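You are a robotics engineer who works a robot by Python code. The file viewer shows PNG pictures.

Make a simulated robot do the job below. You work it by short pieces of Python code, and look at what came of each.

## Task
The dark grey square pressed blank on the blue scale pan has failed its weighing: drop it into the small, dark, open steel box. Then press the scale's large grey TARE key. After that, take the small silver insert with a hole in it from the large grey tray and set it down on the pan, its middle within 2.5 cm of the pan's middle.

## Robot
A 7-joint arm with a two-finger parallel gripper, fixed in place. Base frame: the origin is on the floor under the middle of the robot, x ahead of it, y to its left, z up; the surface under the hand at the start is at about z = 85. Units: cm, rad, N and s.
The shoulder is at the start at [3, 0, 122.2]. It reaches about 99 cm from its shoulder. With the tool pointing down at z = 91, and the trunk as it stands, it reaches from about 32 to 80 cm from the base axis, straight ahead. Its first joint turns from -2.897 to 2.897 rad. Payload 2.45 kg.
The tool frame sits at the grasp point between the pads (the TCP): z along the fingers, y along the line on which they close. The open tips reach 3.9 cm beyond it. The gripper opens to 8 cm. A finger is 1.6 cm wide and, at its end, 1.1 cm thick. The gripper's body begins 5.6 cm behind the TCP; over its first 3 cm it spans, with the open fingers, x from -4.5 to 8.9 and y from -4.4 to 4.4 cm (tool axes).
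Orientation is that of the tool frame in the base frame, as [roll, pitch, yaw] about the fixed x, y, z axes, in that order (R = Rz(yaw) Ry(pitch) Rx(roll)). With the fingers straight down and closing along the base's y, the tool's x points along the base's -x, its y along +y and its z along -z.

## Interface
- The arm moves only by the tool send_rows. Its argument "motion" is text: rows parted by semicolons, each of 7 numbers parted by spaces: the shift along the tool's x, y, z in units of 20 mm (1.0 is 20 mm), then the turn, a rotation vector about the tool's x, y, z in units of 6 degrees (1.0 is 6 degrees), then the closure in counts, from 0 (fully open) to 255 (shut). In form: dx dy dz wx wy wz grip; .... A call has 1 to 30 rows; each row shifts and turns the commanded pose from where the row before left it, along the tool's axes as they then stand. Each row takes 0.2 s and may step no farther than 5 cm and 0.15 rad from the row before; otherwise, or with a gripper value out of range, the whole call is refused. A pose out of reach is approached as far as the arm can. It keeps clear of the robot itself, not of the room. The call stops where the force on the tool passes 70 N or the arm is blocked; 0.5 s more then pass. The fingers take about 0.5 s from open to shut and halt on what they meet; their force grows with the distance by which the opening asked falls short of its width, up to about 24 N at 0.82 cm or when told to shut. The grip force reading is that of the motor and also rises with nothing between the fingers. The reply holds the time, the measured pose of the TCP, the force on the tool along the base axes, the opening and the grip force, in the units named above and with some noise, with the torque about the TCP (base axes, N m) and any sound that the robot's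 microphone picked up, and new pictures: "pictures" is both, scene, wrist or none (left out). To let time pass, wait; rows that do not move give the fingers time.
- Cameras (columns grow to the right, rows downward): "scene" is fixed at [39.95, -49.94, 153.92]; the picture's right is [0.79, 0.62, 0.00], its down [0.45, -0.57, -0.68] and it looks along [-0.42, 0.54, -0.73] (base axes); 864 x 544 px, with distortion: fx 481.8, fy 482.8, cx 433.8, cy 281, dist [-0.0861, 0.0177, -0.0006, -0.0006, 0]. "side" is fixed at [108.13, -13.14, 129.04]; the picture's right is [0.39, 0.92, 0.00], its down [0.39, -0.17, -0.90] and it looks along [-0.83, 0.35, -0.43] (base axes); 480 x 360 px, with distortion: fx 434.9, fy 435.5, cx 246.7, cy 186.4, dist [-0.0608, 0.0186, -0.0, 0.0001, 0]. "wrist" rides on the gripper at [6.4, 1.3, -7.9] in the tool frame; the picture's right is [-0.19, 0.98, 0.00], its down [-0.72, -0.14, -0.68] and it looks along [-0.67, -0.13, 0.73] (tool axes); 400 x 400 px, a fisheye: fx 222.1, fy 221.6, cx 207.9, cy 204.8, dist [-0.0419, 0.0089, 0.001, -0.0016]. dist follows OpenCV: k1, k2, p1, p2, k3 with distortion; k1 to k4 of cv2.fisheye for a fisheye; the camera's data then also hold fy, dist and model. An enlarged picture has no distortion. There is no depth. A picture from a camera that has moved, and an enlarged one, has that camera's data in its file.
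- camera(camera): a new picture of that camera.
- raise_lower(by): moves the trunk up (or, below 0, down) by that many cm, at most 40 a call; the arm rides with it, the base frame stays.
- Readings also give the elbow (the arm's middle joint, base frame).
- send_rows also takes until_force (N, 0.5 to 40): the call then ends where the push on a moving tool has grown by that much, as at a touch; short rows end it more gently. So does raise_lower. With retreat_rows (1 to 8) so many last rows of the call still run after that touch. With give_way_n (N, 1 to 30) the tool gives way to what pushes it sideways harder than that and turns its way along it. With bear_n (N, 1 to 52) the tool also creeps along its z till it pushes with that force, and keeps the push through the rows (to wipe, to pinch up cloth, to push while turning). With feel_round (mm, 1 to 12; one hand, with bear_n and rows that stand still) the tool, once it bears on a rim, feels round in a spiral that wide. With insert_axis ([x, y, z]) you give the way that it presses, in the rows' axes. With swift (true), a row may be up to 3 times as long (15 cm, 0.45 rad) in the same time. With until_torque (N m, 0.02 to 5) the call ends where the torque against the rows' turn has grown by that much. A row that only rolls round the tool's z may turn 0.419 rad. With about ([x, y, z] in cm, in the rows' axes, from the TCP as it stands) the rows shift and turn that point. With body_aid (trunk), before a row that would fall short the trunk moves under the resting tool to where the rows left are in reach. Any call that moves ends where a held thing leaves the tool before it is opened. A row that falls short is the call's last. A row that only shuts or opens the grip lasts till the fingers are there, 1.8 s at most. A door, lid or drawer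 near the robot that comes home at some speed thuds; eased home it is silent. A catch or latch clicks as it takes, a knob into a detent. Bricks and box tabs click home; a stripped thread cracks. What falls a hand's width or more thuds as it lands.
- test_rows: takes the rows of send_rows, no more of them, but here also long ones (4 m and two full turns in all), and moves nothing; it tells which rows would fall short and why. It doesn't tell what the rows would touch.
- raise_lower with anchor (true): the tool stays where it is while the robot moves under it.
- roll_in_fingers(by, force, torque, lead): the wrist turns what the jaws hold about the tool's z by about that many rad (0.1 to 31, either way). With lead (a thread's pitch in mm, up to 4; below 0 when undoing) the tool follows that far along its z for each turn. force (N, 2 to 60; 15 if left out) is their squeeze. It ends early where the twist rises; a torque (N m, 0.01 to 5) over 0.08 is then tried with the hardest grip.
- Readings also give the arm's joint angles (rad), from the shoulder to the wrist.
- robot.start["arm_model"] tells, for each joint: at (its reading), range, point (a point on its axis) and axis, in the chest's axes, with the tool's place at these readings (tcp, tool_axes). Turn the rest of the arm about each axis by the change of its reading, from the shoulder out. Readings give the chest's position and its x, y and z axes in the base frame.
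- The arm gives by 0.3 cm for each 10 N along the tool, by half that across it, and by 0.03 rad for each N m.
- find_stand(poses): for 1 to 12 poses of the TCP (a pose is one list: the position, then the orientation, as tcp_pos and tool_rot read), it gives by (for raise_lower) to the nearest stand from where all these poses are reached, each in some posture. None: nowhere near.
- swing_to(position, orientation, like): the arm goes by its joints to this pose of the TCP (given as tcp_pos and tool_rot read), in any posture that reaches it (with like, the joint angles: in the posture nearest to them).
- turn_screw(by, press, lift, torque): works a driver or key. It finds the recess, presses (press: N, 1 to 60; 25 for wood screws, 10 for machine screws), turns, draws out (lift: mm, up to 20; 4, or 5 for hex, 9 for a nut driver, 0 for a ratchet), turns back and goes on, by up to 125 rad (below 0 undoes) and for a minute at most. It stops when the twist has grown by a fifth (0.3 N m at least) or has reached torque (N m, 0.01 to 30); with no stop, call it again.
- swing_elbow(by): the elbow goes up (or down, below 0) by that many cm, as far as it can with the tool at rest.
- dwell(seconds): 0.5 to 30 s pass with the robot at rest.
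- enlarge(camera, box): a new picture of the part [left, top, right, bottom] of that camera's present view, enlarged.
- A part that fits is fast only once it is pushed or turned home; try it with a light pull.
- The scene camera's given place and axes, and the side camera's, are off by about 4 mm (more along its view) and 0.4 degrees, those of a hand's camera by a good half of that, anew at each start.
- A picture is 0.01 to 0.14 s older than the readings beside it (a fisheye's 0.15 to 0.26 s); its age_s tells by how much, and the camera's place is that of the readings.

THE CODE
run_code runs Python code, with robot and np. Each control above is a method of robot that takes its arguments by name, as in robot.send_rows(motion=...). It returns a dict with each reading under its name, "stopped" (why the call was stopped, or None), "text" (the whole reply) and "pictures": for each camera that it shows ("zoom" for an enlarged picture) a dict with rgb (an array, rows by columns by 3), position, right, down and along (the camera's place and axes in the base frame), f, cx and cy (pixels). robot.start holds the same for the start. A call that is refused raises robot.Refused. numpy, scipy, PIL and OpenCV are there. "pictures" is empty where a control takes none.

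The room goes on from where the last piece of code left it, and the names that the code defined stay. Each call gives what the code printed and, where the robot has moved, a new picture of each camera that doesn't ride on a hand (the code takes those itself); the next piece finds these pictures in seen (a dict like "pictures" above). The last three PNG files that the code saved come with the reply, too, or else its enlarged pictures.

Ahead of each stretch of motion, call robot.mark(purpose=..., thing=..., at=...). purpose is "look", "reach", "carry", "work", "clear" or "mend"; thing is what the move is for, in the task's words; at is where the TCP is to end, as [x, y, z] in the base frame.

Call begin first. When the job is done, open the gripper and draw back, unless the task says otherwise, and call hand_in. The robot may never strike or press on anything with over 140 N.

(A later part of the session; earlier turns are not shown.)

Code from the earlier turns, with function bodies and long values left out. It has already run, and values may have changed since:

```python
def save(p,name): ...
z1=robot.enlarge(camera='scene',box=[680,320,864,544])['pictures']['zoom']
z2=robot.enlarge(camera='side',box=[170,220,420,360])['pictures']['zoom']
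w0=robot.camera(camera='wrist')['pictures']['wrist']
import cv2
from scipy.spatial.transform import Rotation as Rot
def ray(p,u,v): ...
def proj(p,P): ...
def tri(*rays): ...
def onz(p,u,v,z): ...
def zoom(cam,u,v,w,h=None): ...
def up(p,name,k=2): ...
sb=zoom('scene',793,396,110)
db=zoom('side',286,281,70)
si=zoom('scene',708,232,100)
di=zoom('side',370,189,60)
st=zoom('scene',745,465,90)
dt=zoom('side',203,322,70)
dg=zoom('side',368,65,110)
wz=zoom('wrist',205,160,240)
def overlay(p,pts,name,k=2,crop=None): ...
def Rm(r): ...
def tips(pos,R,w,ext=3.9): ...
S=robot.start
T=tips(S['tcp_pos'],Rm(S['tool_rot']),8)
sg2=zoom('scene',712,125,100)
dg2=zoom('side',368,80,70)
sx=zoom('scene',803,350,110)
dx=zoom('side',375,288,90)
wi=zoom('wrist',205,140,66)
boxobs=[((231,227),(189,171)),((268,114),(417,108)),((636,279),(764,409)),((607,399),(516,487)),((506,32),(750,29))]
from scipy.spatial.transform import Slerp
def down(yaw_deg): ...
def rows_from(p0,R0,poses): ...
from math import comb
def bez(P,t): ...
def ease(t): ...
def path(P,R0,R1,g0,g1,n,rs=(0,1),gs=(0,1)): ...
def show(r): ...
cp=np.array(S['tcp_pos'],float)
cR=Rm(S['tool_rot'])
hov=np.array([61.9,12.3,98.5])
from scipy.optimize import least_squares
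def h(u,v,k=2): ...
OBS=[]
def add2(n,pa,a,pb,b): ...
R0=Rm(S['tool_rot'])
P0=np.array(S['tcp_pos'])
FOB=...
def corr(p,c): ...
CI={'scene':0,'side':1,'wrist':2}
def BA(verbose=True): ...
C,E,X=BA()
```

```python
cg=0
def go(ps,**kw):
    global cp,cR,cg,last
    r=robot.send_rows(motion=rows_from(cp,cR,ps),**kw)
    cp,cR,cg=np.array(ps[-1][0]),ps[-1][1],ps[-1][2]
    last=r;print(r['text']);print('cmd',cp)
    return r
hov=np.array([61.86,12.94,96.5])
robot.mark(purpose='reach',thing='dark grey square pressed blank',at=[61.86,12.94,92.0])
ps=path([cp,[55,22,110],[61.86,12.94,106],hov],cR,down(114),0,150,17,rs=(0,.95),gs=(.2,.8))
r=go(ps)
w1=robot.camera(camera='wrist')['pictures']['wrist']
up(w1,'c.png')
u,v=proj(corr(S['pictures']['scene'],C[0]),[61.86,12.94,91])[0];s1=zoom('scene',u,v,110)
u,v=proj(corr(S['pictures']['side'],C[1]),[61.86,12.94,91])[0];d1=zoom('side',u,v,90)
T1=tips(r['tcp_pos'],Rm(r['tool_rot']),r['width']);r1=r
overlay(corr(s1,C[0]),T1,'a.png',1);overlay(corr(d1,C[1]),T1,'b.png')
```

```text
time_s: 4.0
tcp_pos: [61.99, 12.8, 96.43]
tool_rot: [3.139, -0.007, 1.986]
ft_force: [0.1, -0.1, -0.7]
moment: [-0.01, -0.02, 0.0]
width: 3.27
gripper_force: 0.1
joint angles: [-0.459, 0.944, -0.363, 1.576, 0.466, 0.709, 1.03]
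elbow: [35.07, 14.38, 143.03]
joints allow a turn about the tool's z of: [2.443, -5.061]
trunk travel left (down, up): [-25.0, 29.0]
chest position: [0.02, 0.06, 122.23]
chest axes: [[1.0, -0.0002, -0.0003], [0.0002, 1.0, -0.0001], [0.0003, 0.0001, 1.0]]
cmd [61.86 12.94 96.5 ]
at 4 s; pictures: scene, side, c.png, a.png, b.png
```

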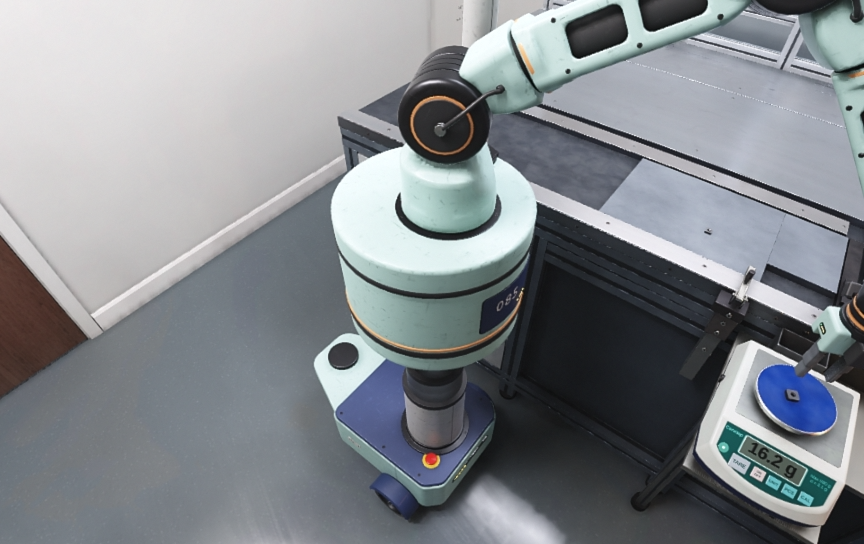

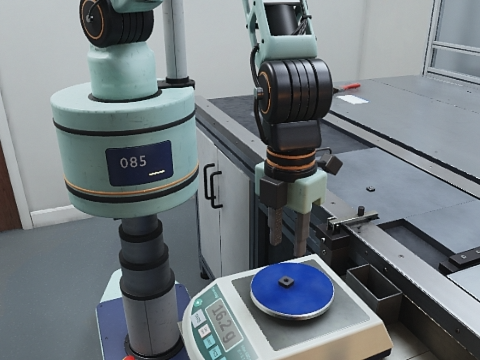

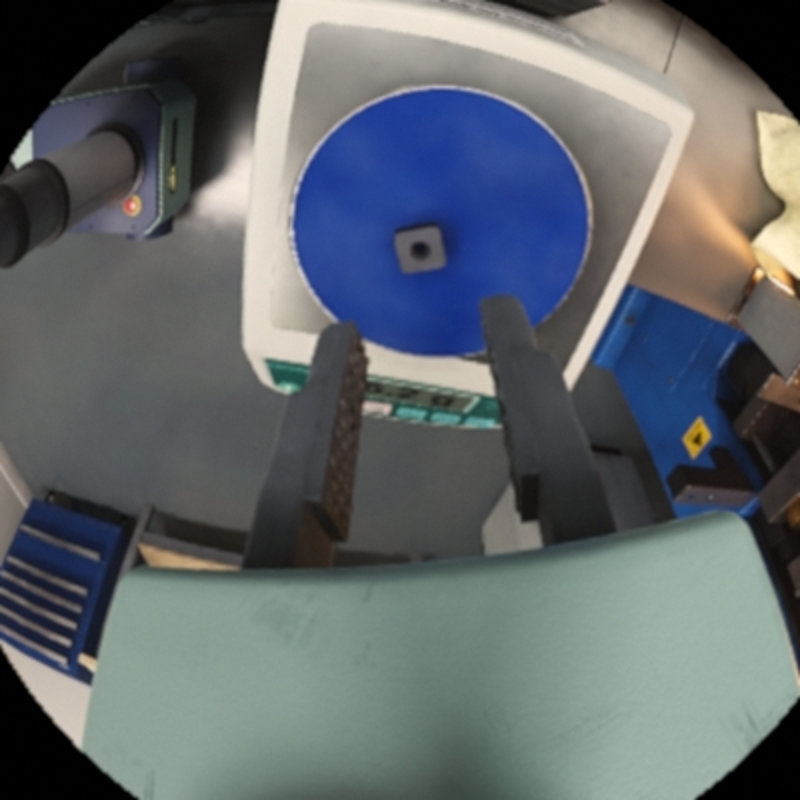

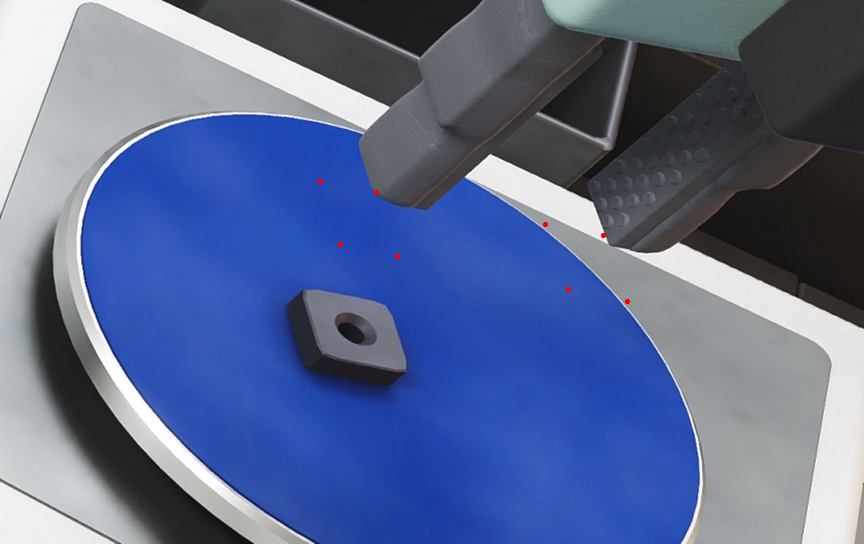

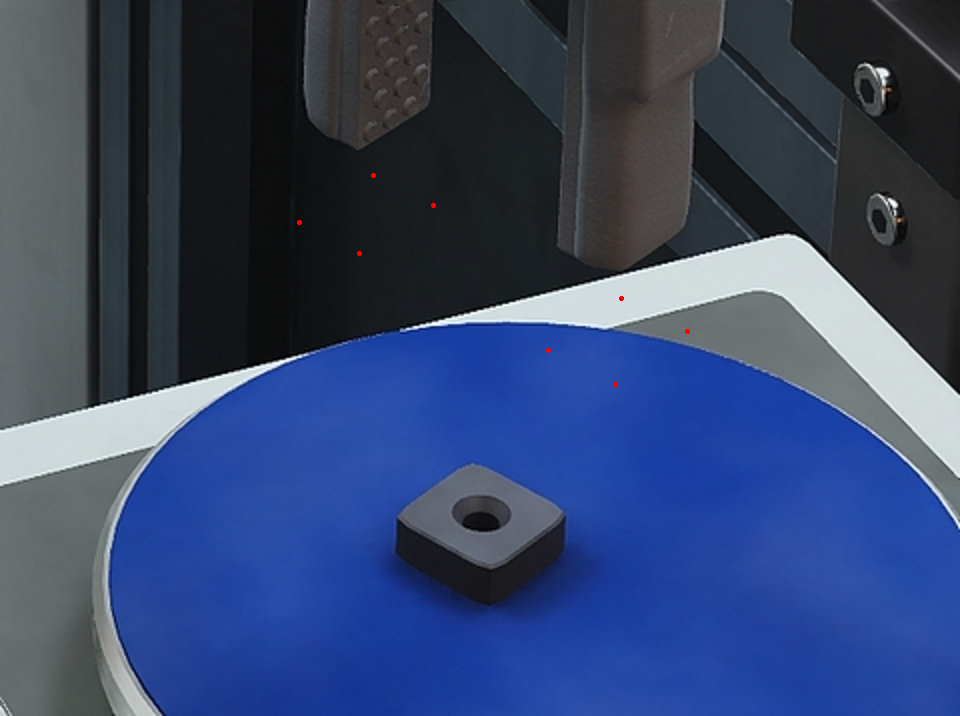

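```python
wz1=zoom('wrist',212,150,150)
overlay(corr(wz1,C[2]),np.vstack([T1,X['blank']]),'a.png')
print({a:b for a,b in wz1.items() if a!='rgb'})
print(Rm(r1['tool_rot']).T@(wz1['position']-np.array(r1['tcp_pos'])))
d1b=zoom('side',295,225,190);overlay(corr(d1b,C[1]),np.vstack([T1,r1['tcp_pos'],wz1['position']]),'b.png')
overlay(corr(dg,C[1]),np.vstack([T,S['tcp_pos'],w0['position']]),'c.png')
```

```text
{'position': array([ 60.56,  19.13, 104.42]), 'right': array([0.976, 0.219, 0.   ]), 'down': array([ 0.161, -0.717,  0.678]), 'along': array([ 0.149, -0.662, -0.735]), 'f': 486.5, 'cx': 187.6, 'cy': 351.0, 'age_s': 0.242}
[ 6.425  1.265 -7.942]
at 4 s; pictures: a.png, b.png, c.png
```

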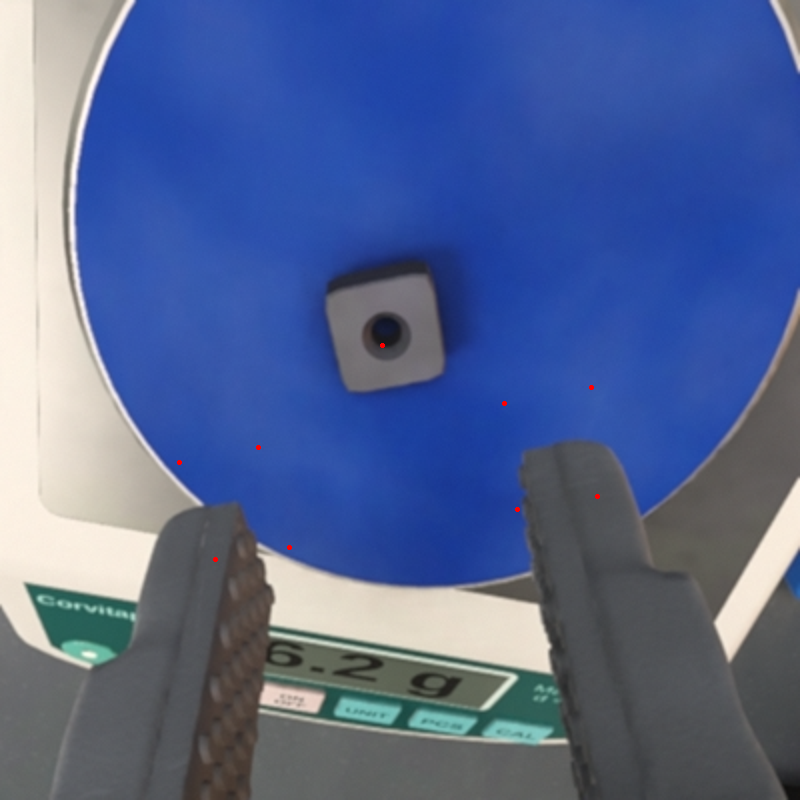

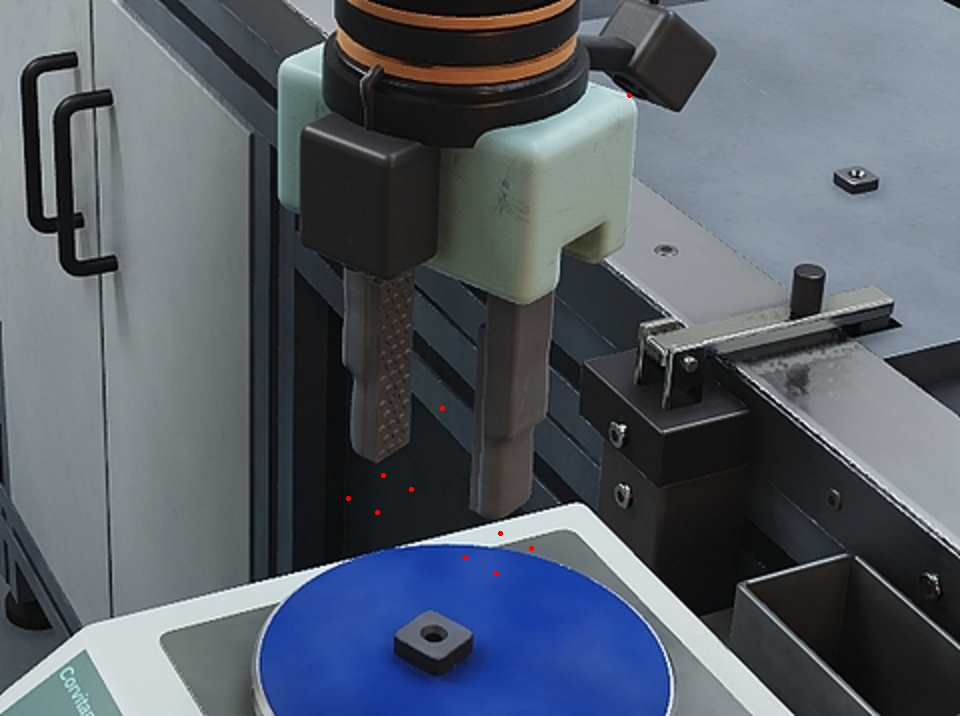

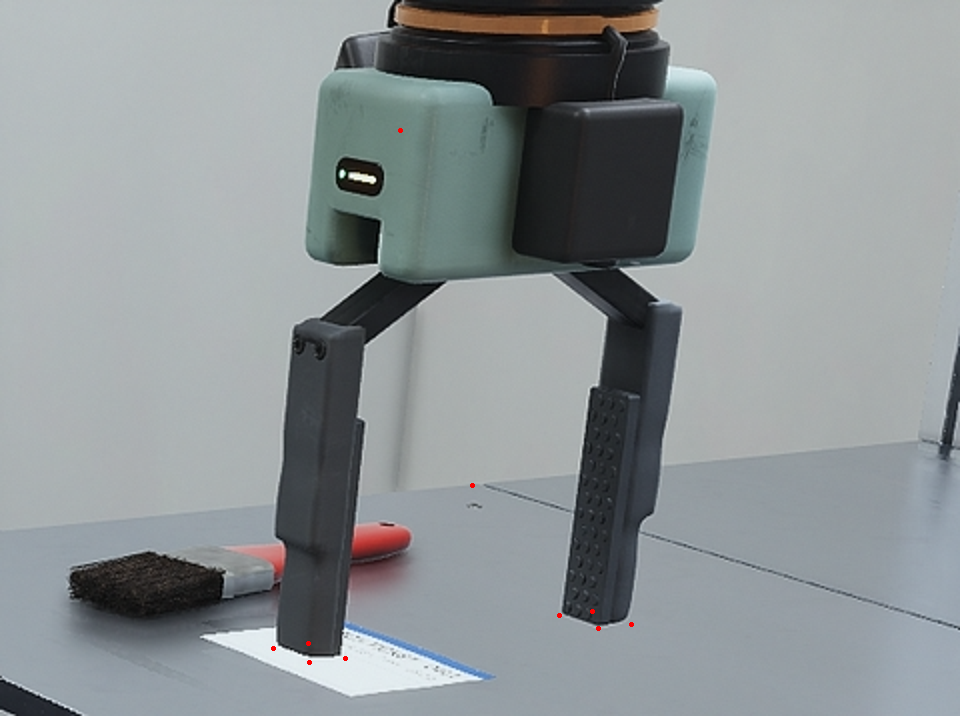

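```python
R1=Rm(r1['tool_rot']);P1=np.array(r1['tcp_pos']);hw=r1['width']/2+.05
FOB+=[('side',d1,P1,R1,(-.77,-hw),'e33',h(358,150)),('side',d1,P1,R1,(.77,-hw),'e33',h(430,107)),('side',d1,P1,R1,(-.77,hw),'e33',h(557,248)),
('scene',s1,P1,R1,(.77,hw),'e33',(588,184)),('scene',s1,P1,R1,(-.77,hw),'e33',(611,246)),('scene',s1,P1,R1,(-.77,-hw),'e33',(432,208)),
('wrist',wz1,P1,R1,(.77,-hw),'e33',h(238,502)),('wrist',wz1,P1,R1,(.77,hw),'e33',h(524,451))]
OBS.append(('wrist',wz1,'blank',h(386.5,336)))
for i,(a,b,c) in enumerate([((371,220),(471,290),(327,295)),((454,235),(588,353),(431,275)),((474,303),(494,423),(445,375)),((389,286),(375,358),(348,392))]):
    add2('k%d'%i,sb,a,db,b);OBS.append(('wrist',wz1,'k%d'%i,h(*c)))
C,E,X=BA()
def height(p,uv,P):
    o,d=ray(p,*uv);t=((P[:2]-o[:2])@d[:2])/(d[:2]@d[:2]);return o+t*d
print('blank bottom',height(corr(db,C[1]),h(494,470),X['k2']),height(corr(db,C[1]),h(375,402),X['k3']))
ic=[tri(ray(corr(si,C[0]),*a),ray(corr(di,C[1]),*h(*b)))[0] for a,b in [((413,241),(497,320)),((469,262),(563,362)),((453,289),(482,378)),((398,267),(419,340))]]
print(np.array(ic),'ins bottom',height(corr(di,C[1]),h(479,411),ic[2]))
def blue_circle(p,z):
    a=np.asarray(p['rgb']).astype(int);m=((a[...,2]-a[...,0]>60)&(a[...,2]-a[...,1]>40)).astype(np.uint8)
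    c=max(cv2.findContours(m,cv2.RETR_EXTERNAL,cv2.CHAIN_APPROX_NONE)[0],key=cv2.contourArea)[:,0]
    P=np.array([onz(p,u,v,z) for u,v in c])[:,:2]
    s=least_squares(lambda x:np.linalg.norm(P-x[:2],axis=1)-x[2],[*P.mean(0),6],loss='soft_l1',f_scale=.05);return s.x
print(blue_circle(corr(z1,C[0]),87.8),blue_circle(corr(z2,C[1]),87.8))
for uv in [(327,295),(431,275),(445,375),(348,392),(334,345),(441,325),(378,281),(397,387)]: print(onz(corr(wz1,C[2]),*h(*uv),X['blank'][2]-.05))
```

```text
cost 13.172357429845839
[[-0.432  0.429  0.112 -0.131 -0.193  0.082]
 [ 0.294  0.227  0.16  -0.129 -0.032 -0.047]
 [-0.166 -0.214  0.006  0.122 -0.072 -0.013]]
{'e33': np.float64(2.4394183218514325), 'e8': np.float64(3.830975509514087)} [0.11  0.074]
b0 [58.868 26.607 84.076] [0.045 0.054 0.111]
b1 [58.848 31.176 84.079] [0.047 0.059 0.11 ]
b2 [67.319 31.119 84.135] [0.054 0.064 0.118]
b3 [67.287 26.555 84.127] [0.051 0.059 0.119]
b4 [62.368 34.559 86.98 ] [0.049 0.063 0.111]
blank [61.96  12.959 88.265] [0.037 0.04  0.113]
ins [38.884 46.062 87.273] [0.05  0.06  0.093]
k0 [60.856 13.392 88.221] [0.037 0.04  0.112]
k1 [62.395 14.073 88.246] [0.037 0.04  0.113]
k2 [63.072 12.522 88.219] [0.038 0.04  0.113]
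k3 [61.517 11.845 88.196] [0.037 0.04  0.112]
level [56.352  0.628 83.641] [0.052 0.058 0.127]
t0 [57.928  0.658 83.64 ] [0.05  0.057 0.127]
t1 [60.585  0.687 83.634] [0.048 0.057 0.129]
t2 [60.61  -1.137 82.7  ] [0.05  0.059 0.132]
t3 [57.928 -1.15  82.702] [0.052 0.06  0.13 ]
blank bottom [63.087 12.548 87.588] [61.526 11.863 87.596]
[[38.163 46.73  87.247]
 [39.587 46.78  87.221]
 [39.577 45.41  87.222]
 [38.172 45.413 87.207]] ins bottom [39.592 45.428 86.722]
[62.643 13.322  6.076] [62.98  13.394  6.055]
[60.851 13.402 88.215]
[62.413 14.074 88.215]
[63.071 12.524 88.215]
[61.512 11.861 88.215]
[61.118 12.62  88.215]
[62.779 13.336 88.215]
[61.608 13.798 88.215]
[62.32  12.135 88.215]
at 4 s; pictures: none, as the robot has not moved
```

```python
def ext(w): return 3.87-0.293*(8-w)
def G(w): return 255*(1-w/8)
def tipc(r): return np.array(r['tcp_pos'])+Rm(r['tool_rot'])@np.array([0,0,ext(r['width'])])
tc=tipc(last);print(tc)
goal=cp+np.array([X['blank'][0]-tc[0],X['blank'][1]-tc[1],(87.58+.12+ext(2.45))-last['tcp_pos'][2]])
print(goal)
robot.mark(purpose='reach',thing='dark grey square pressed blank',at=list(goal))
r=go(path([cp,[goal[0],goal[1],93],goal],cR,down(113.4),cg,G(2.45),12,rs=(0,.5),gs=(0,.1)),until_force=2.5)
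def look(P,ws=80,wd=70,ww=120,pts=[]):
    global ls,ld,lw
    u,v=proj(corr(S['pictures']['scene'],C[0]),P)[0];u=min(u,863-ws/2);ls=zoom('scene',u,v,ws)
    u,v=proj(corr(S['pictures']['side'],C[1]),P)[0];v=min(v,359-wd*.375);ld=zoom('side',u,v,wd)
    w=robot.camera(camera='wrist')['pictures']['wrist'];u,v=proj(corr(w,C[2]),P)[0];lw=zoom('wrist',u,v,ww)
    overlay(corr(ls,C[0]),pts,'a.png',1);overlay(corr(ld,C[1]),pts,'b.png');overlay(corr(lw,C[2]),pts,'c.png')
look(X['blank'])
```

```text
[61.989 12.819 93.946]
[61.831 13.081 90.014]
time_s: 7.6
tcp_pos: [61.87, 13.01, 89.82]
tool_rot: [-3.139, -0.002, 1.979]
ft_force: [0.6, -0.5, -0.2]
moment: [-0.03, 0.01, -0.02]
width: 2.42
gripper_force: 0.1
joint angles: [-0.449, 1.065, -0.342, 1.539, 0.527, 0.634, 0.998]
elbow: [37.2, 15.18, 138.37]
joints allow a turn about the tool's z of: [2.443, -5.061]
trunk travel left (down, up): [-25.0, 29.0]
chest position: [0.12, -0.06, 122.2]
chest axes: [[1.0, -0.0002, -0.0003], [0.0002, 1.0, -0.0001], [0.0003, 0.0001, 1.0]]
cmd [61.831 13.081 90.014]
at 8 s; pictures: scene, side, a.png, b.png, c.png
```

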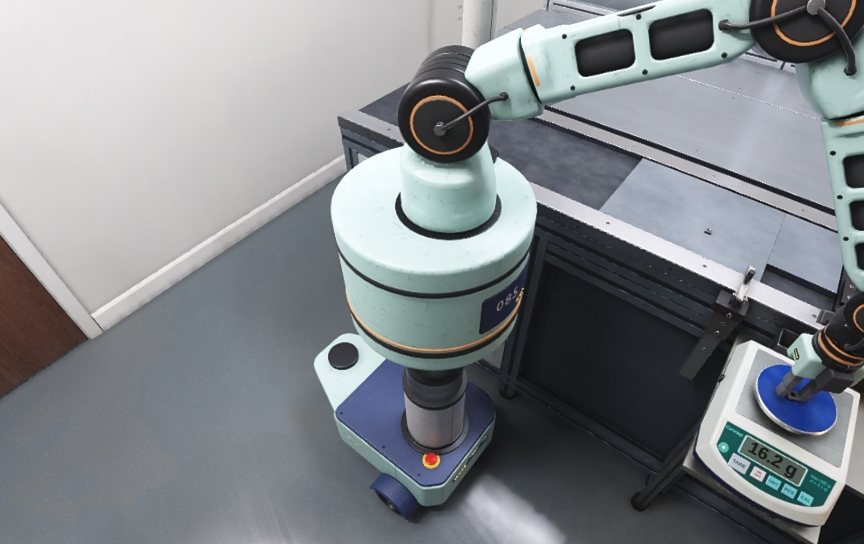

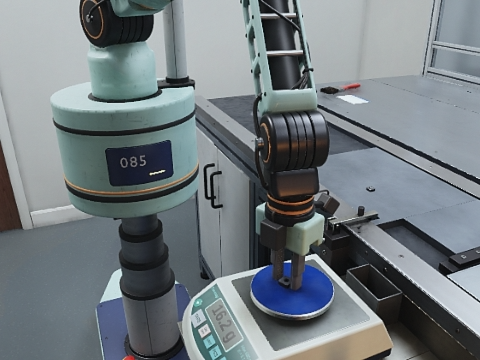

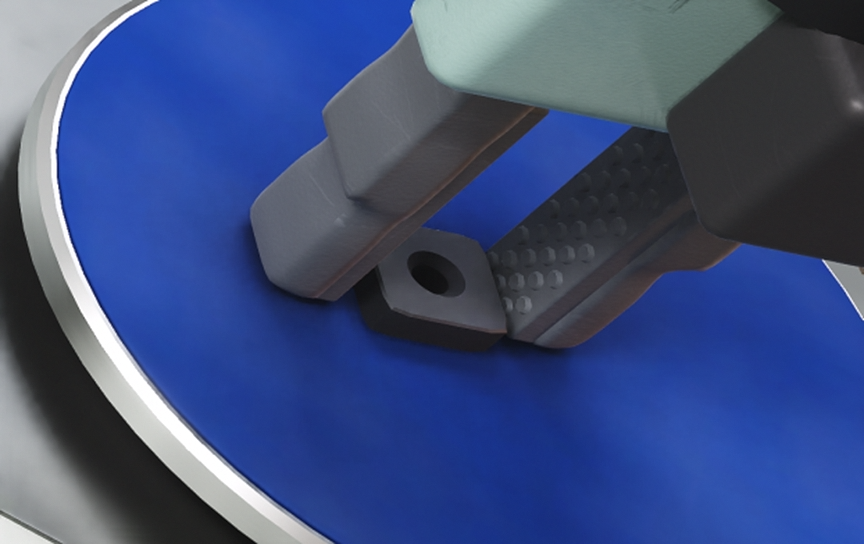

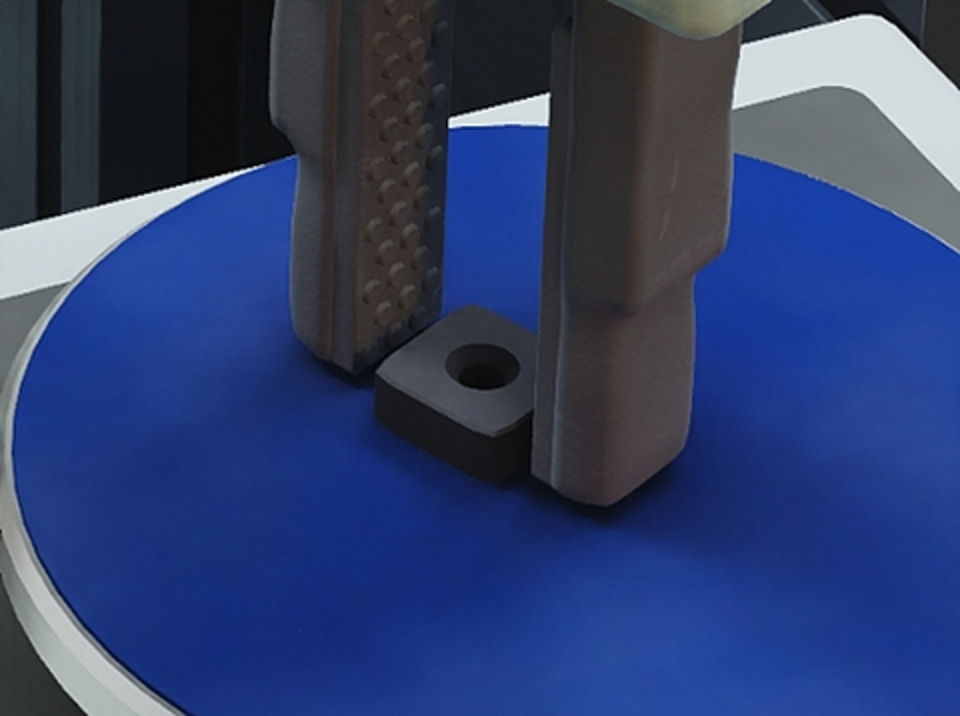

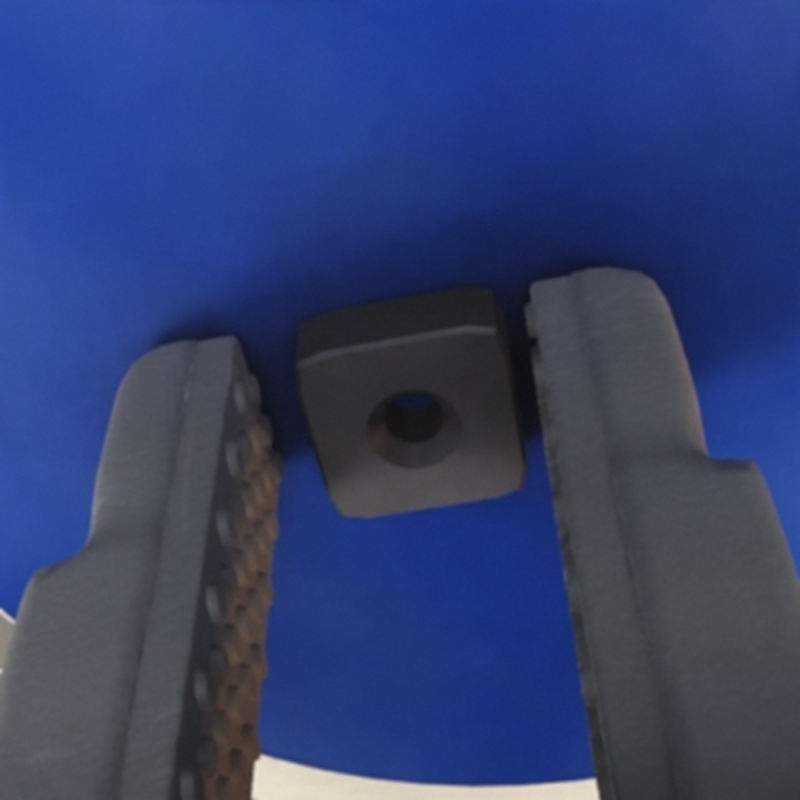

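```python
for a,b in [((333,301),(354,375)),((508,338),(531,474))]:
    print(tri(ray(corr(ls,C[0]),*a),ray(corr(ld,C[1]),*h(*b))))
r2=last;ls2,ld2,lw2=ls,ld,lw
q=cp+cR@np.array([0,.06,.12])
r=go([(cp+cR@np.array([0,.06,0]),cR,G(1.2)),(cp+cR@np.array([0,.06,.04]),cR,G(1.2)),(q,cR,G(1.2)),(q,cR,G(1.2))])
look(X['blank'])
```

```text
(array([60.923, 11.896, 87.722]), [0.0, 0.0])
(array([63.277, 12.893, 87.747]), [0.01, 0.01])
time_s: 9.0
tcp_pos: [61.91, 13.03, 90.01]
tool_rot: [-3.14, 0.004, 1.978]
ft_force: [-0.5, 0.0, 4.3]
moment: [-0.05, 0.04, 0.0]
width: 1.82
gripper_force: 14.1
joint angles: [-0.454, 1.065, -0.347, 1.541, 0.524, 0.63, 1.005]
elbow: [37.06, 15.21, 138.58]
joints allow a turn about the tool's z of: [2.443, -5.061]
trunk travel left (down, up): [-25.0, 29.0]
chest position: [0.09, -0.06, 122.2]
chest axes: [[1.0, -0.0002, -0.0001], [0.0002, 1.0, -0.0001], [0.0001, 0.0001, 1.0]]
cmd [61.886 13.105 89.894]
at 9 s; pictures: scene, side, a.png, b.png, c.png
```

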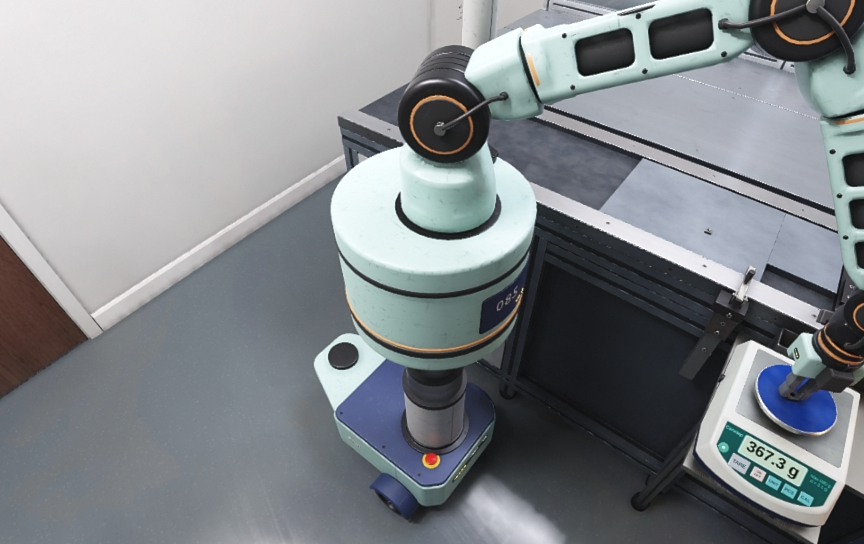

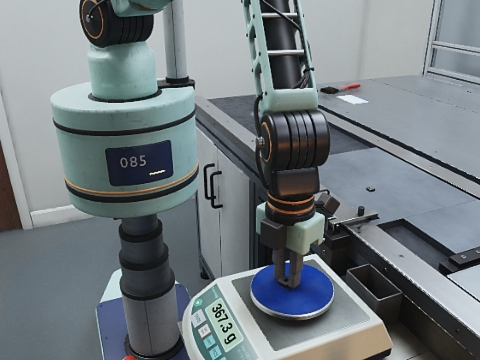

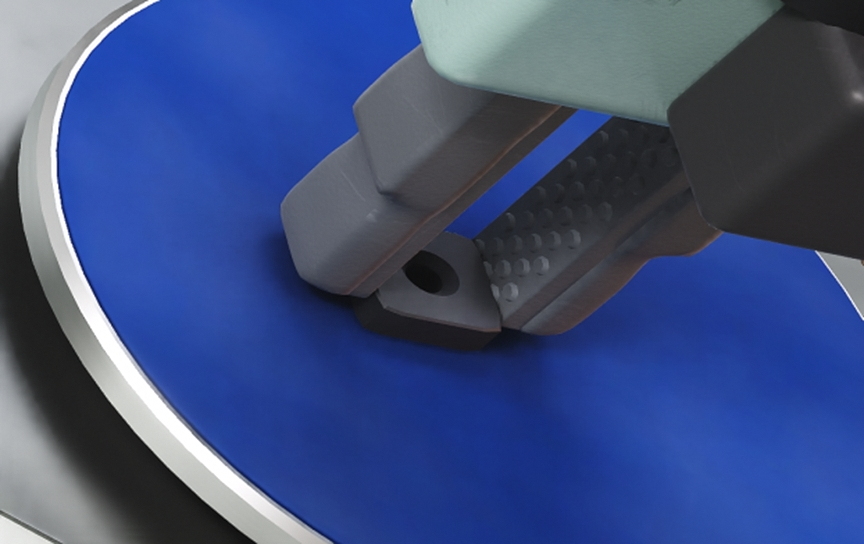

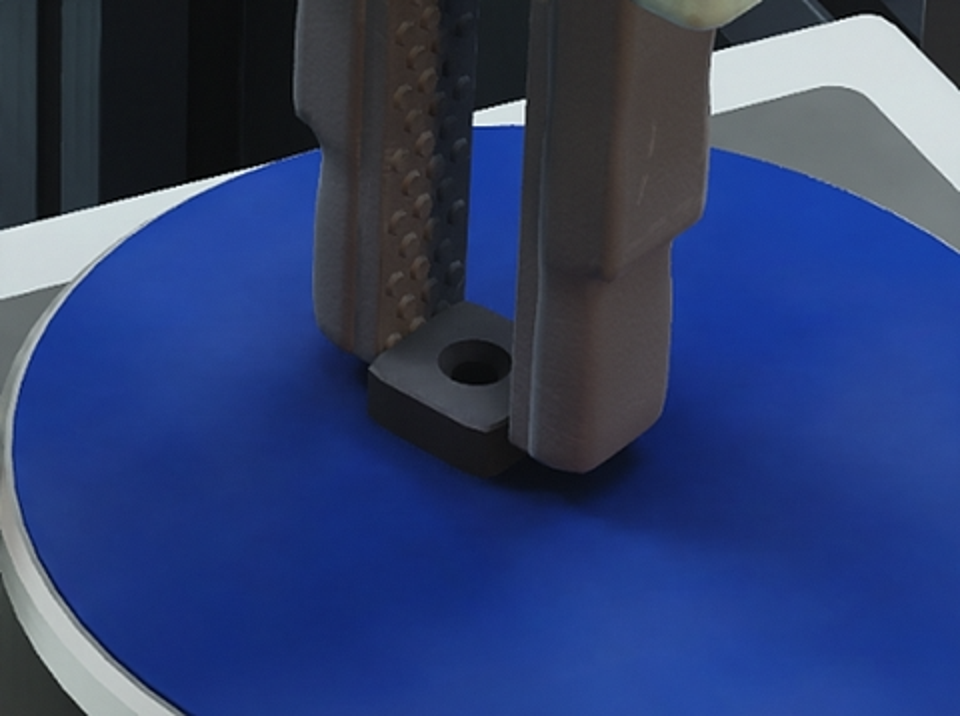

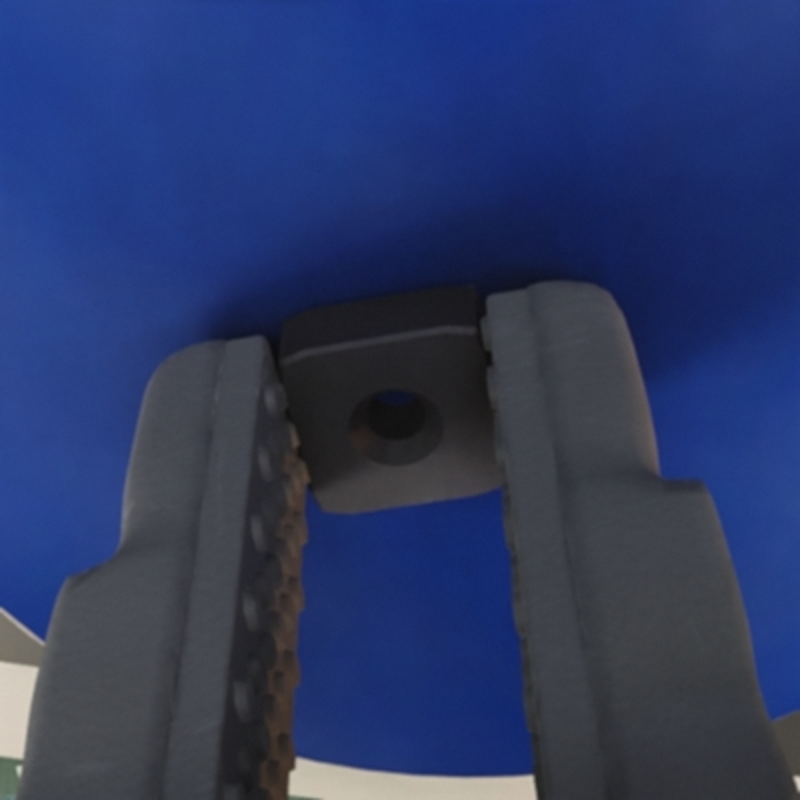

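```python
def path2(segs,R0,R1,g0,g1,n,rs=(0,1),gs=(0,1)):
    pts=np.vstack([[bez(P,t) for t in np.linspace(0,1,200)] for P in segs])
    L=np.r_[0,np.cumsum(np.linalg.norm(np.diff(pts,axis=0),axis=1)+1e-9)]
    sl=Slerp([0,1],Rot.from_matrix([R0,R1]));out=[]
    for i in range(1,n+1):
        s=ease(i/n)*L[-1]
        r=ease(np.clip((i/n-rs[0])/(rs[1]-rs[0]),0,1));gg=np.clip((i/n-gs[0])/(gs[1]-gs[0]),0,1)
        out.append((np.array([np.interp(s,L,pts[:,k]) for k in range(3)]),sl(min(r,1)).as_matrix(),g0+(g1-g0)*gg))
    return out
SC=corr(S['pictures']['scene'],C[0]);SD=corr(S['pictures']['side'],C[1])
print('toggle',tri(ray(SC,752,269),ray(SD,361,207)))
bc=np.mean([X['b%d'%i] for i in range(4)],0);print(bc)
bx,by=bc[0]-.03,bc[1]+.05
goal=np.array([bx,by,84.8])
ps=path2([[cp,cp+[0,0,6],[bx,by,97],[bx,by,88.5]],[[bx,by,88.5],goal]],cR,down(89.6),cg,cg,16,rs=(.1,.7))
for p in ps:print(p[0])
robot.mark(purpose='carry',thing='dark grey square pressed blank',at=list(goal))
r=go(ps)
look(bc,110,100,180)
```

```text
toggle (array([49.112, 35.775, 89.813]), [0.21, 0.21])
[63.081 28.864 84.104]
[61.892 13.185 90.62 ]
[61.921 13.583 91.604]
[61.986 14.455 92.629]
[62.083 15.774 93.508]
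[62.205 17.428 94.156]
[62.343 19.309 94.538]
[62.491 21.321 94.628]
[62.642 23.369 94.386]
[62.787 25.332 93.761]
[62.912 27.038 92.695]
[63.002 28.251 91.216]
[63.044 28.829 89.539]
[63.051 28.914 87.951]
[63.051 28.914 86.598]
[63.051 28.914 85.532]
[63.051 28.914 84.8  ]
time_s: 12.7
tcp_pos: [63.07, 28.86, 84.83]
tool_rot: [3.139, 0.0, 1.564]
ft_force: [-0.3, -0.4, 0.5]
moment: [0.03, 0.0, 0.02]
width: 1.82
gripper_force: 14.1
joint angles: [-0.691, 1.295, -0.442, 1.206, 0.627, 0.771, 1.663]
elbow: [34.65, 24.43, 129.64]
joints allow a turn about the tool's z of: [1.571, -5.585]
trunk travel left (down, up): [-25.0, 29.0]
chest position: [0.12, -0.05, 122.2]
chest axes: [[1.0, -0.0002, -0.0003], [0.0002, 1.0, -0.0001], [0.0003, 0.0001, 1.0]]
cmd [63.051 28.914 84.8  ]
at 13 s; pictures: scene, side, a.png, b.png, c.png
```

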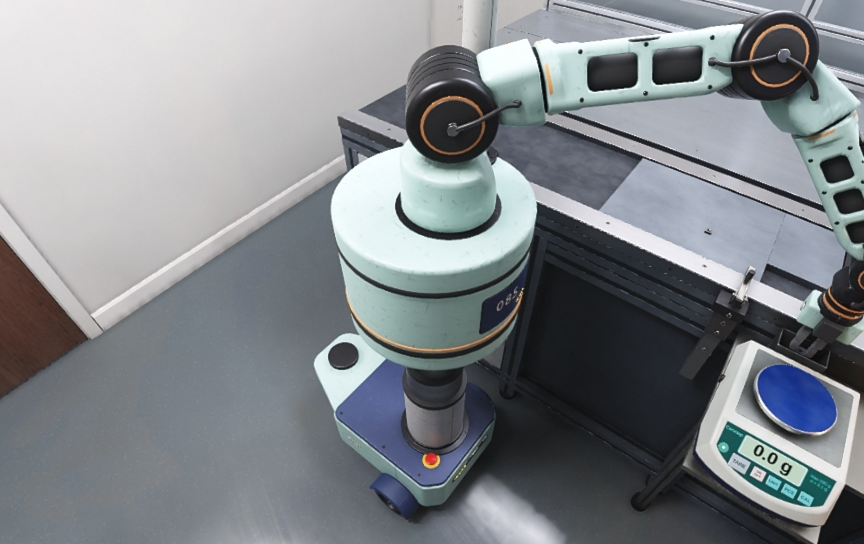

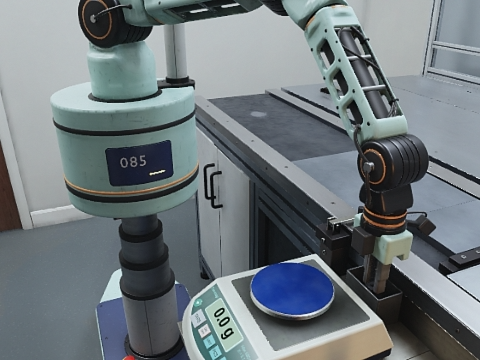

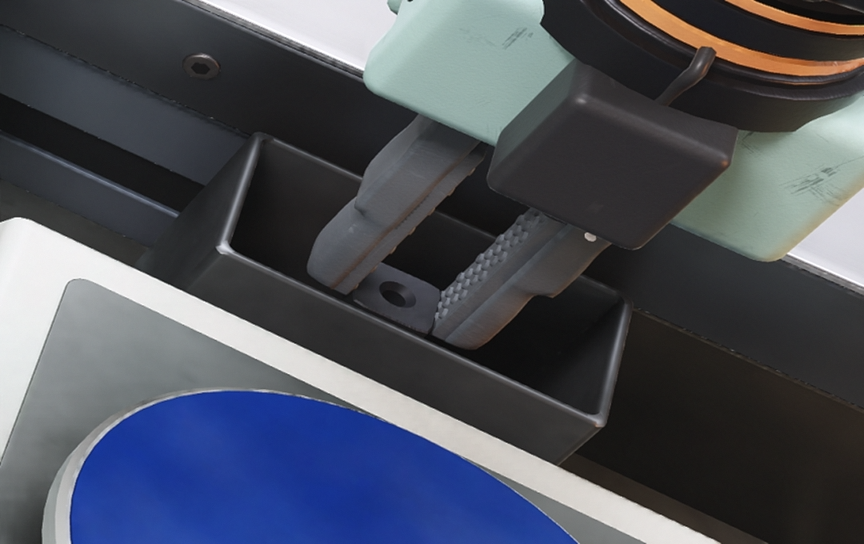

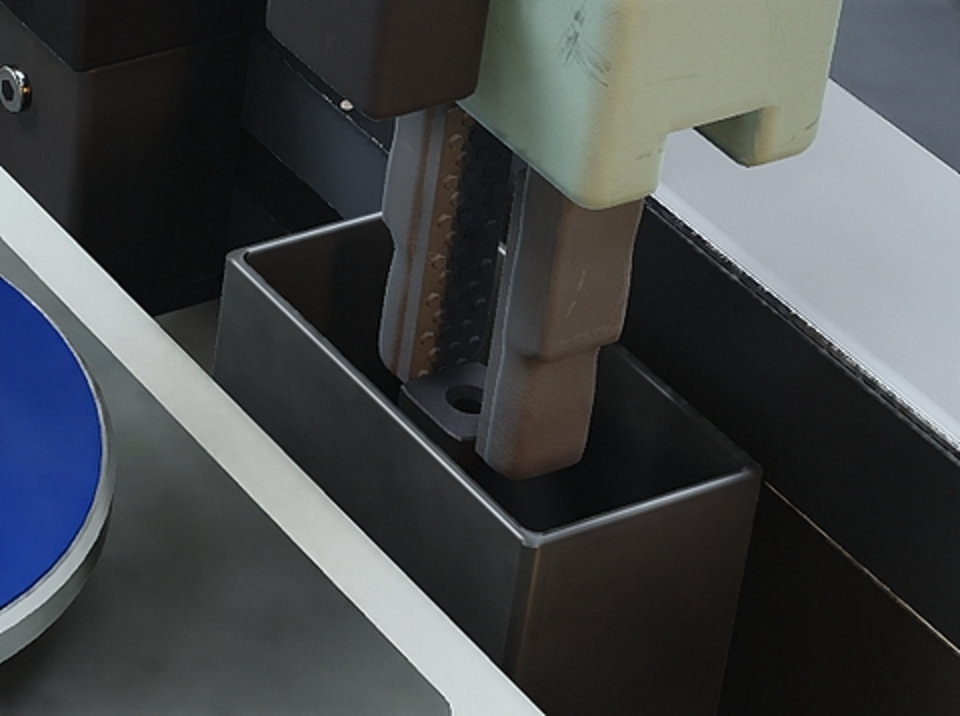

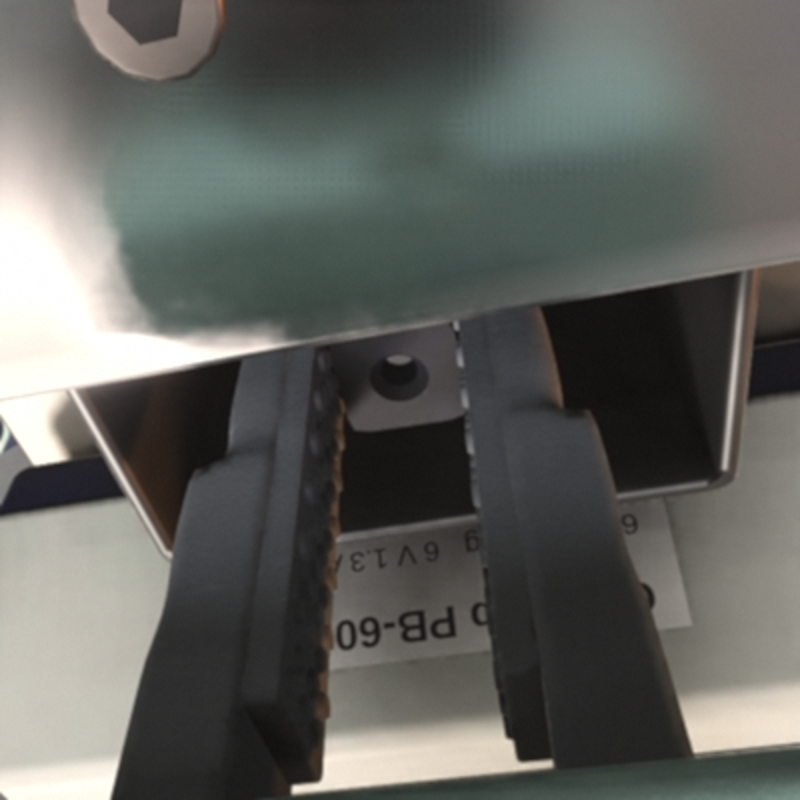

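```python
robot.mark(purpose='clear',thing='dark grey square pressed blank',at=list(cp))
r=go([(cp,cR,G(3.0)),(cp,cR,G(3.0))])
look(bc,110,100,180)
tk=np.array([X['t%d'%i] for i in range(4)]);kc=tk.mean(0)
n=np.cross(tk[1]+tk[2]-tk[0]-tk[3],tk[0]+tk[1]-tk[2]-tk[3]);n/=np.linalg.norm(n);kn=n;print(kc,n)
Rk=Rot.from_rotvec([np.arctan2(-n[1],n[2]),0,0]).as_matrix()@down(90)
kh=kc+n*(1.5+1.8)+[-.12,.05,0]
ps=path2([[cp,cp+[0,0,4]],[cp+[0,0,4],cp+[0,0,17],kh+n*14,kh]],cR,Rk,cg,255,18,rs=(.25,.9),gs=(.35,.55))
for p in ps:print(p[0],p[2])
print(robot.test_rows(motion=rows_from(cp,cR,ps+[(kh-n*2.5,Rk,255)]))['text'])
```

```text
time_s: 13.9
tcp_pos: [63.02, 28.82, 84.81]
tool_rot: [3.139, 0.0, 1.564]
ft_force: [-1.0, 0.0, -0.3]
mean force: [0.0, -0.22, -0.24]
moment: [0.03, -0.02, -0.01]
width: 3.03
gripper_force: 0.0
joint angles: [-0.691, 1.295, -0.442, 1.208, 0.628, 0.771, 1.662]
elbow: [34.96, 24.21, 130.08]
joints allow a turn about the tool's z of: [1.571, -5.585]
trunk travel left (down, up): [-25.0, 29.0]
chest position: [0.12, -0.05, 122.2]
chest axes: [[1.0, -0.0002, -0.0003], [0.0002, 1.0, -0.0002], [0.0003, 0.0002, 1.0]]
cmd [63.051 28.914 84.8  ]
[59.263 -0.235 83.169] [ 0.005 -0.458  0.889]
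[63.051 28.914 85.96 ] 159.375
[63.051 28.914 87.613] 159.375
[63.044 28.853 89.693] 159.375
[62.959 28.034 91.983] 159.375
[62.765 26.179 93.995] 159.375
[62.49  23.583 95.468] 159.375
[62.166 20.564 96.431] 177.96875
[61.813 17.316 96.963] 204.53125
[61.442 13.967 97.121] 231.09375
[61.064 10.621 96.936] 255.0
[60.685  7.372 96.421] 255.0
[60.316  4.322 95.574] 255.0
[59.964  1.595 94.369] 255.0
[59.646 -0.623 92.772] 255.0
[59.391 -2.042 90.808] 255.0
[59.237 -2.443 88.788] 255.0
[59.174 -2.151 87.169] 255.0
[59.159 -1.698 86.102] 255.0
every row is in reach
at 14 s; pictures: scene, side, a.png, b.png, c.png
```

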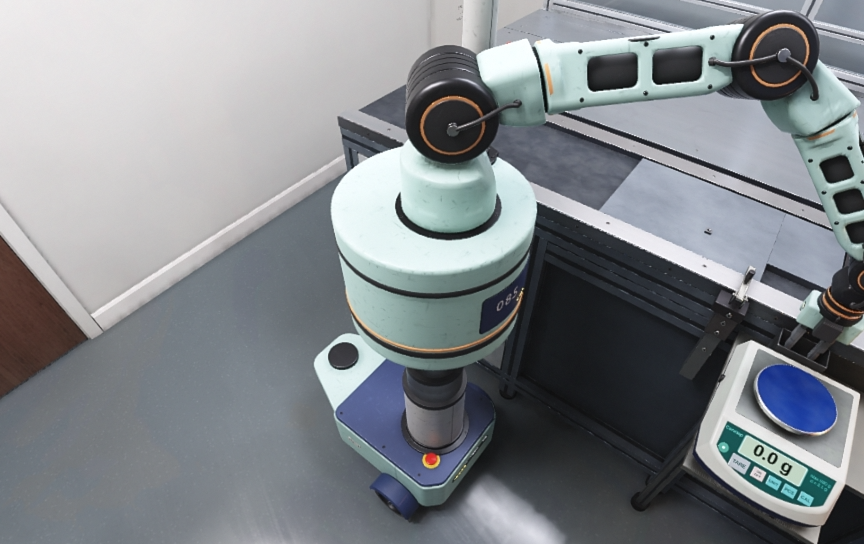

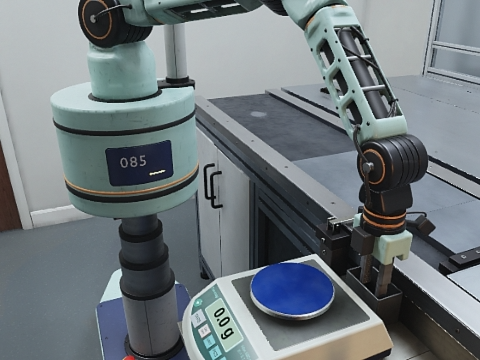

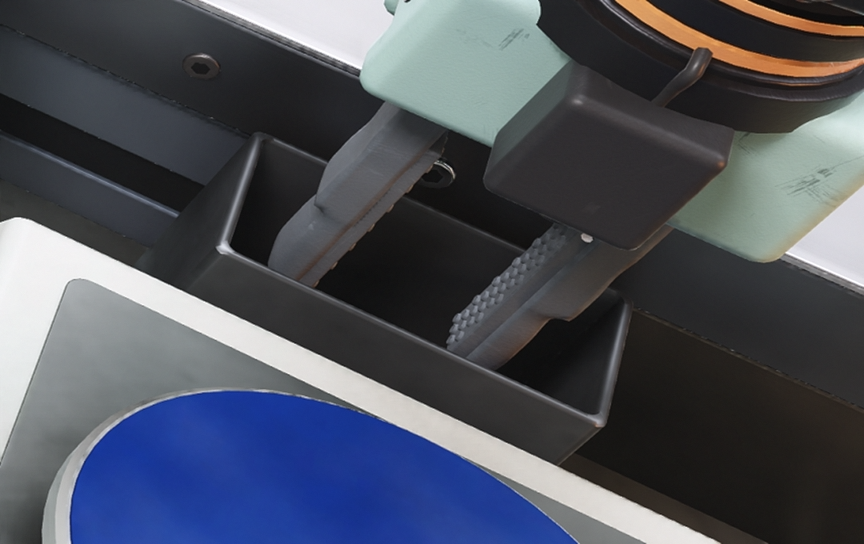

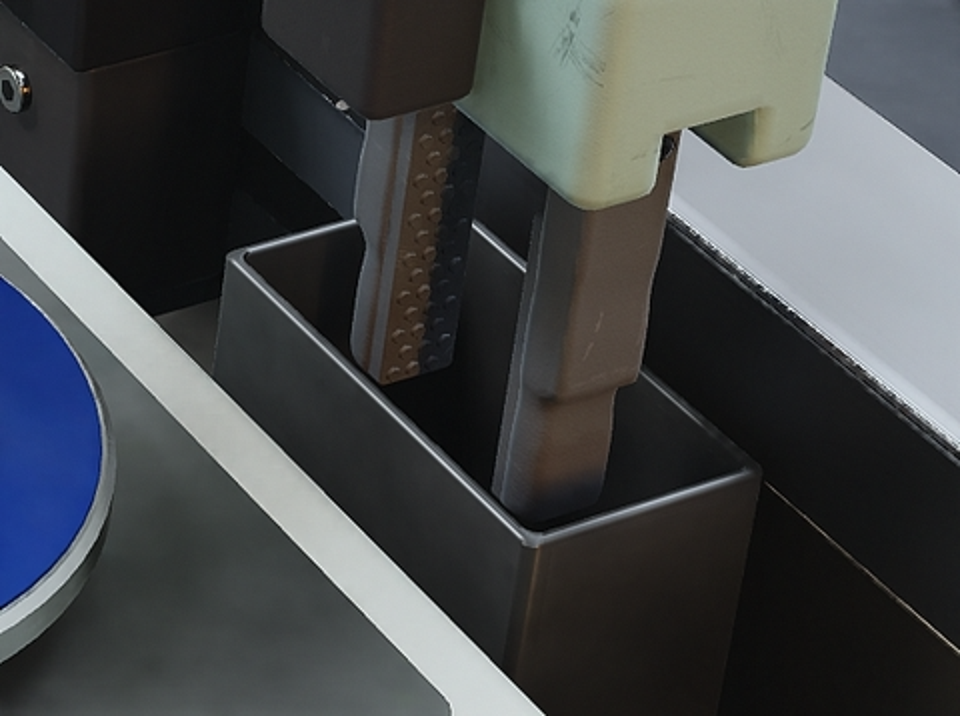

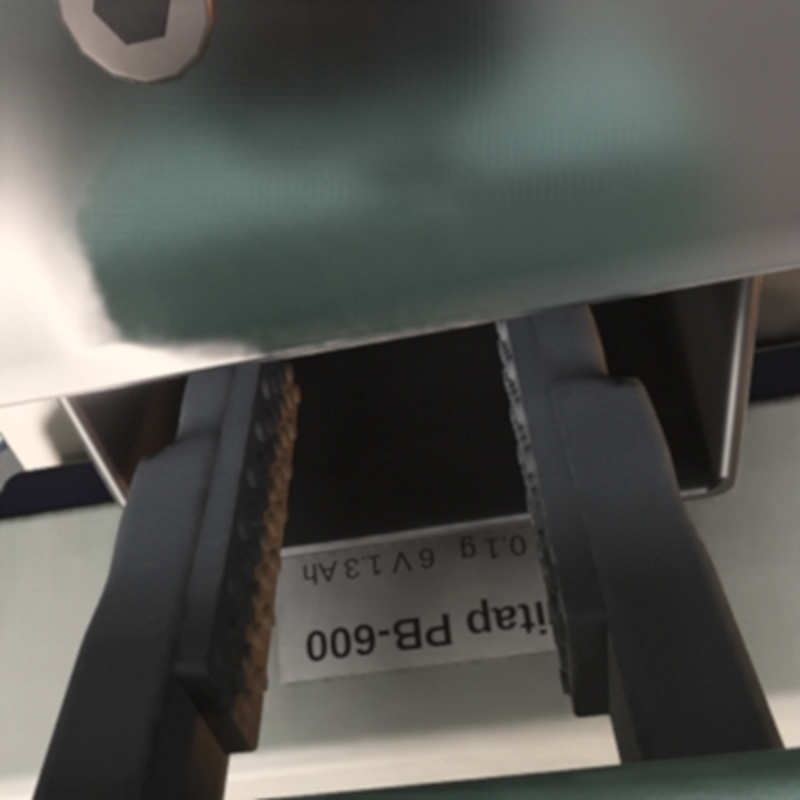

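```python
robot.mark(purpose='reach',thing='large grey TARE key',at=list(kh))
r=go(ps)
Rn=Rm(r['tool_rot']);pn=np.array(r['tcp_pos'])
t=((kc-pn)@kn)/(Rn[:,2]@kn);print('dist',t,'hit',pn+t*Rn[:,2],'key',kc)
look(kc,100,90,130,np.vstack([tk,tips(pn,Rn,0,t)]))
```

```text
time_s: 18.5
tcp_pos: [59.35, -1.91, 86.28]
tool_rot: [-3.137, -0.476, 1.567]
ft_force: [-0.2, 0.6, 0.3]
moment: [-0.03, 0.04, 0.05]
width: 0.01
gripper_force: 23.7
joint angles: [0.112, 1.119, -0.117, 1.59, 0.908, 0.759, 0.628]
elbow: [40.97, -4.42, 136.12]
joints allow a turn about the tool's z of: [2.443, -5.061]
trunk travel left (down, up): [-25.0, 29.0]
chest position: [0.1, -0.07, 122.23]
chest axes: [[1.0, 0.0004, -0.0004], [-0.0004, 1.0, 0.0], [0.0004, 0.0, 1.0]]
cmd [59.159 -1.698 86.102]
dist 3.5327936327748013 hit [59.34  -0.291 83.14 ] key [59.263 -0.235 83.169]
at 19 s; pictures: scene, side, a.png, b.png, c.png
```

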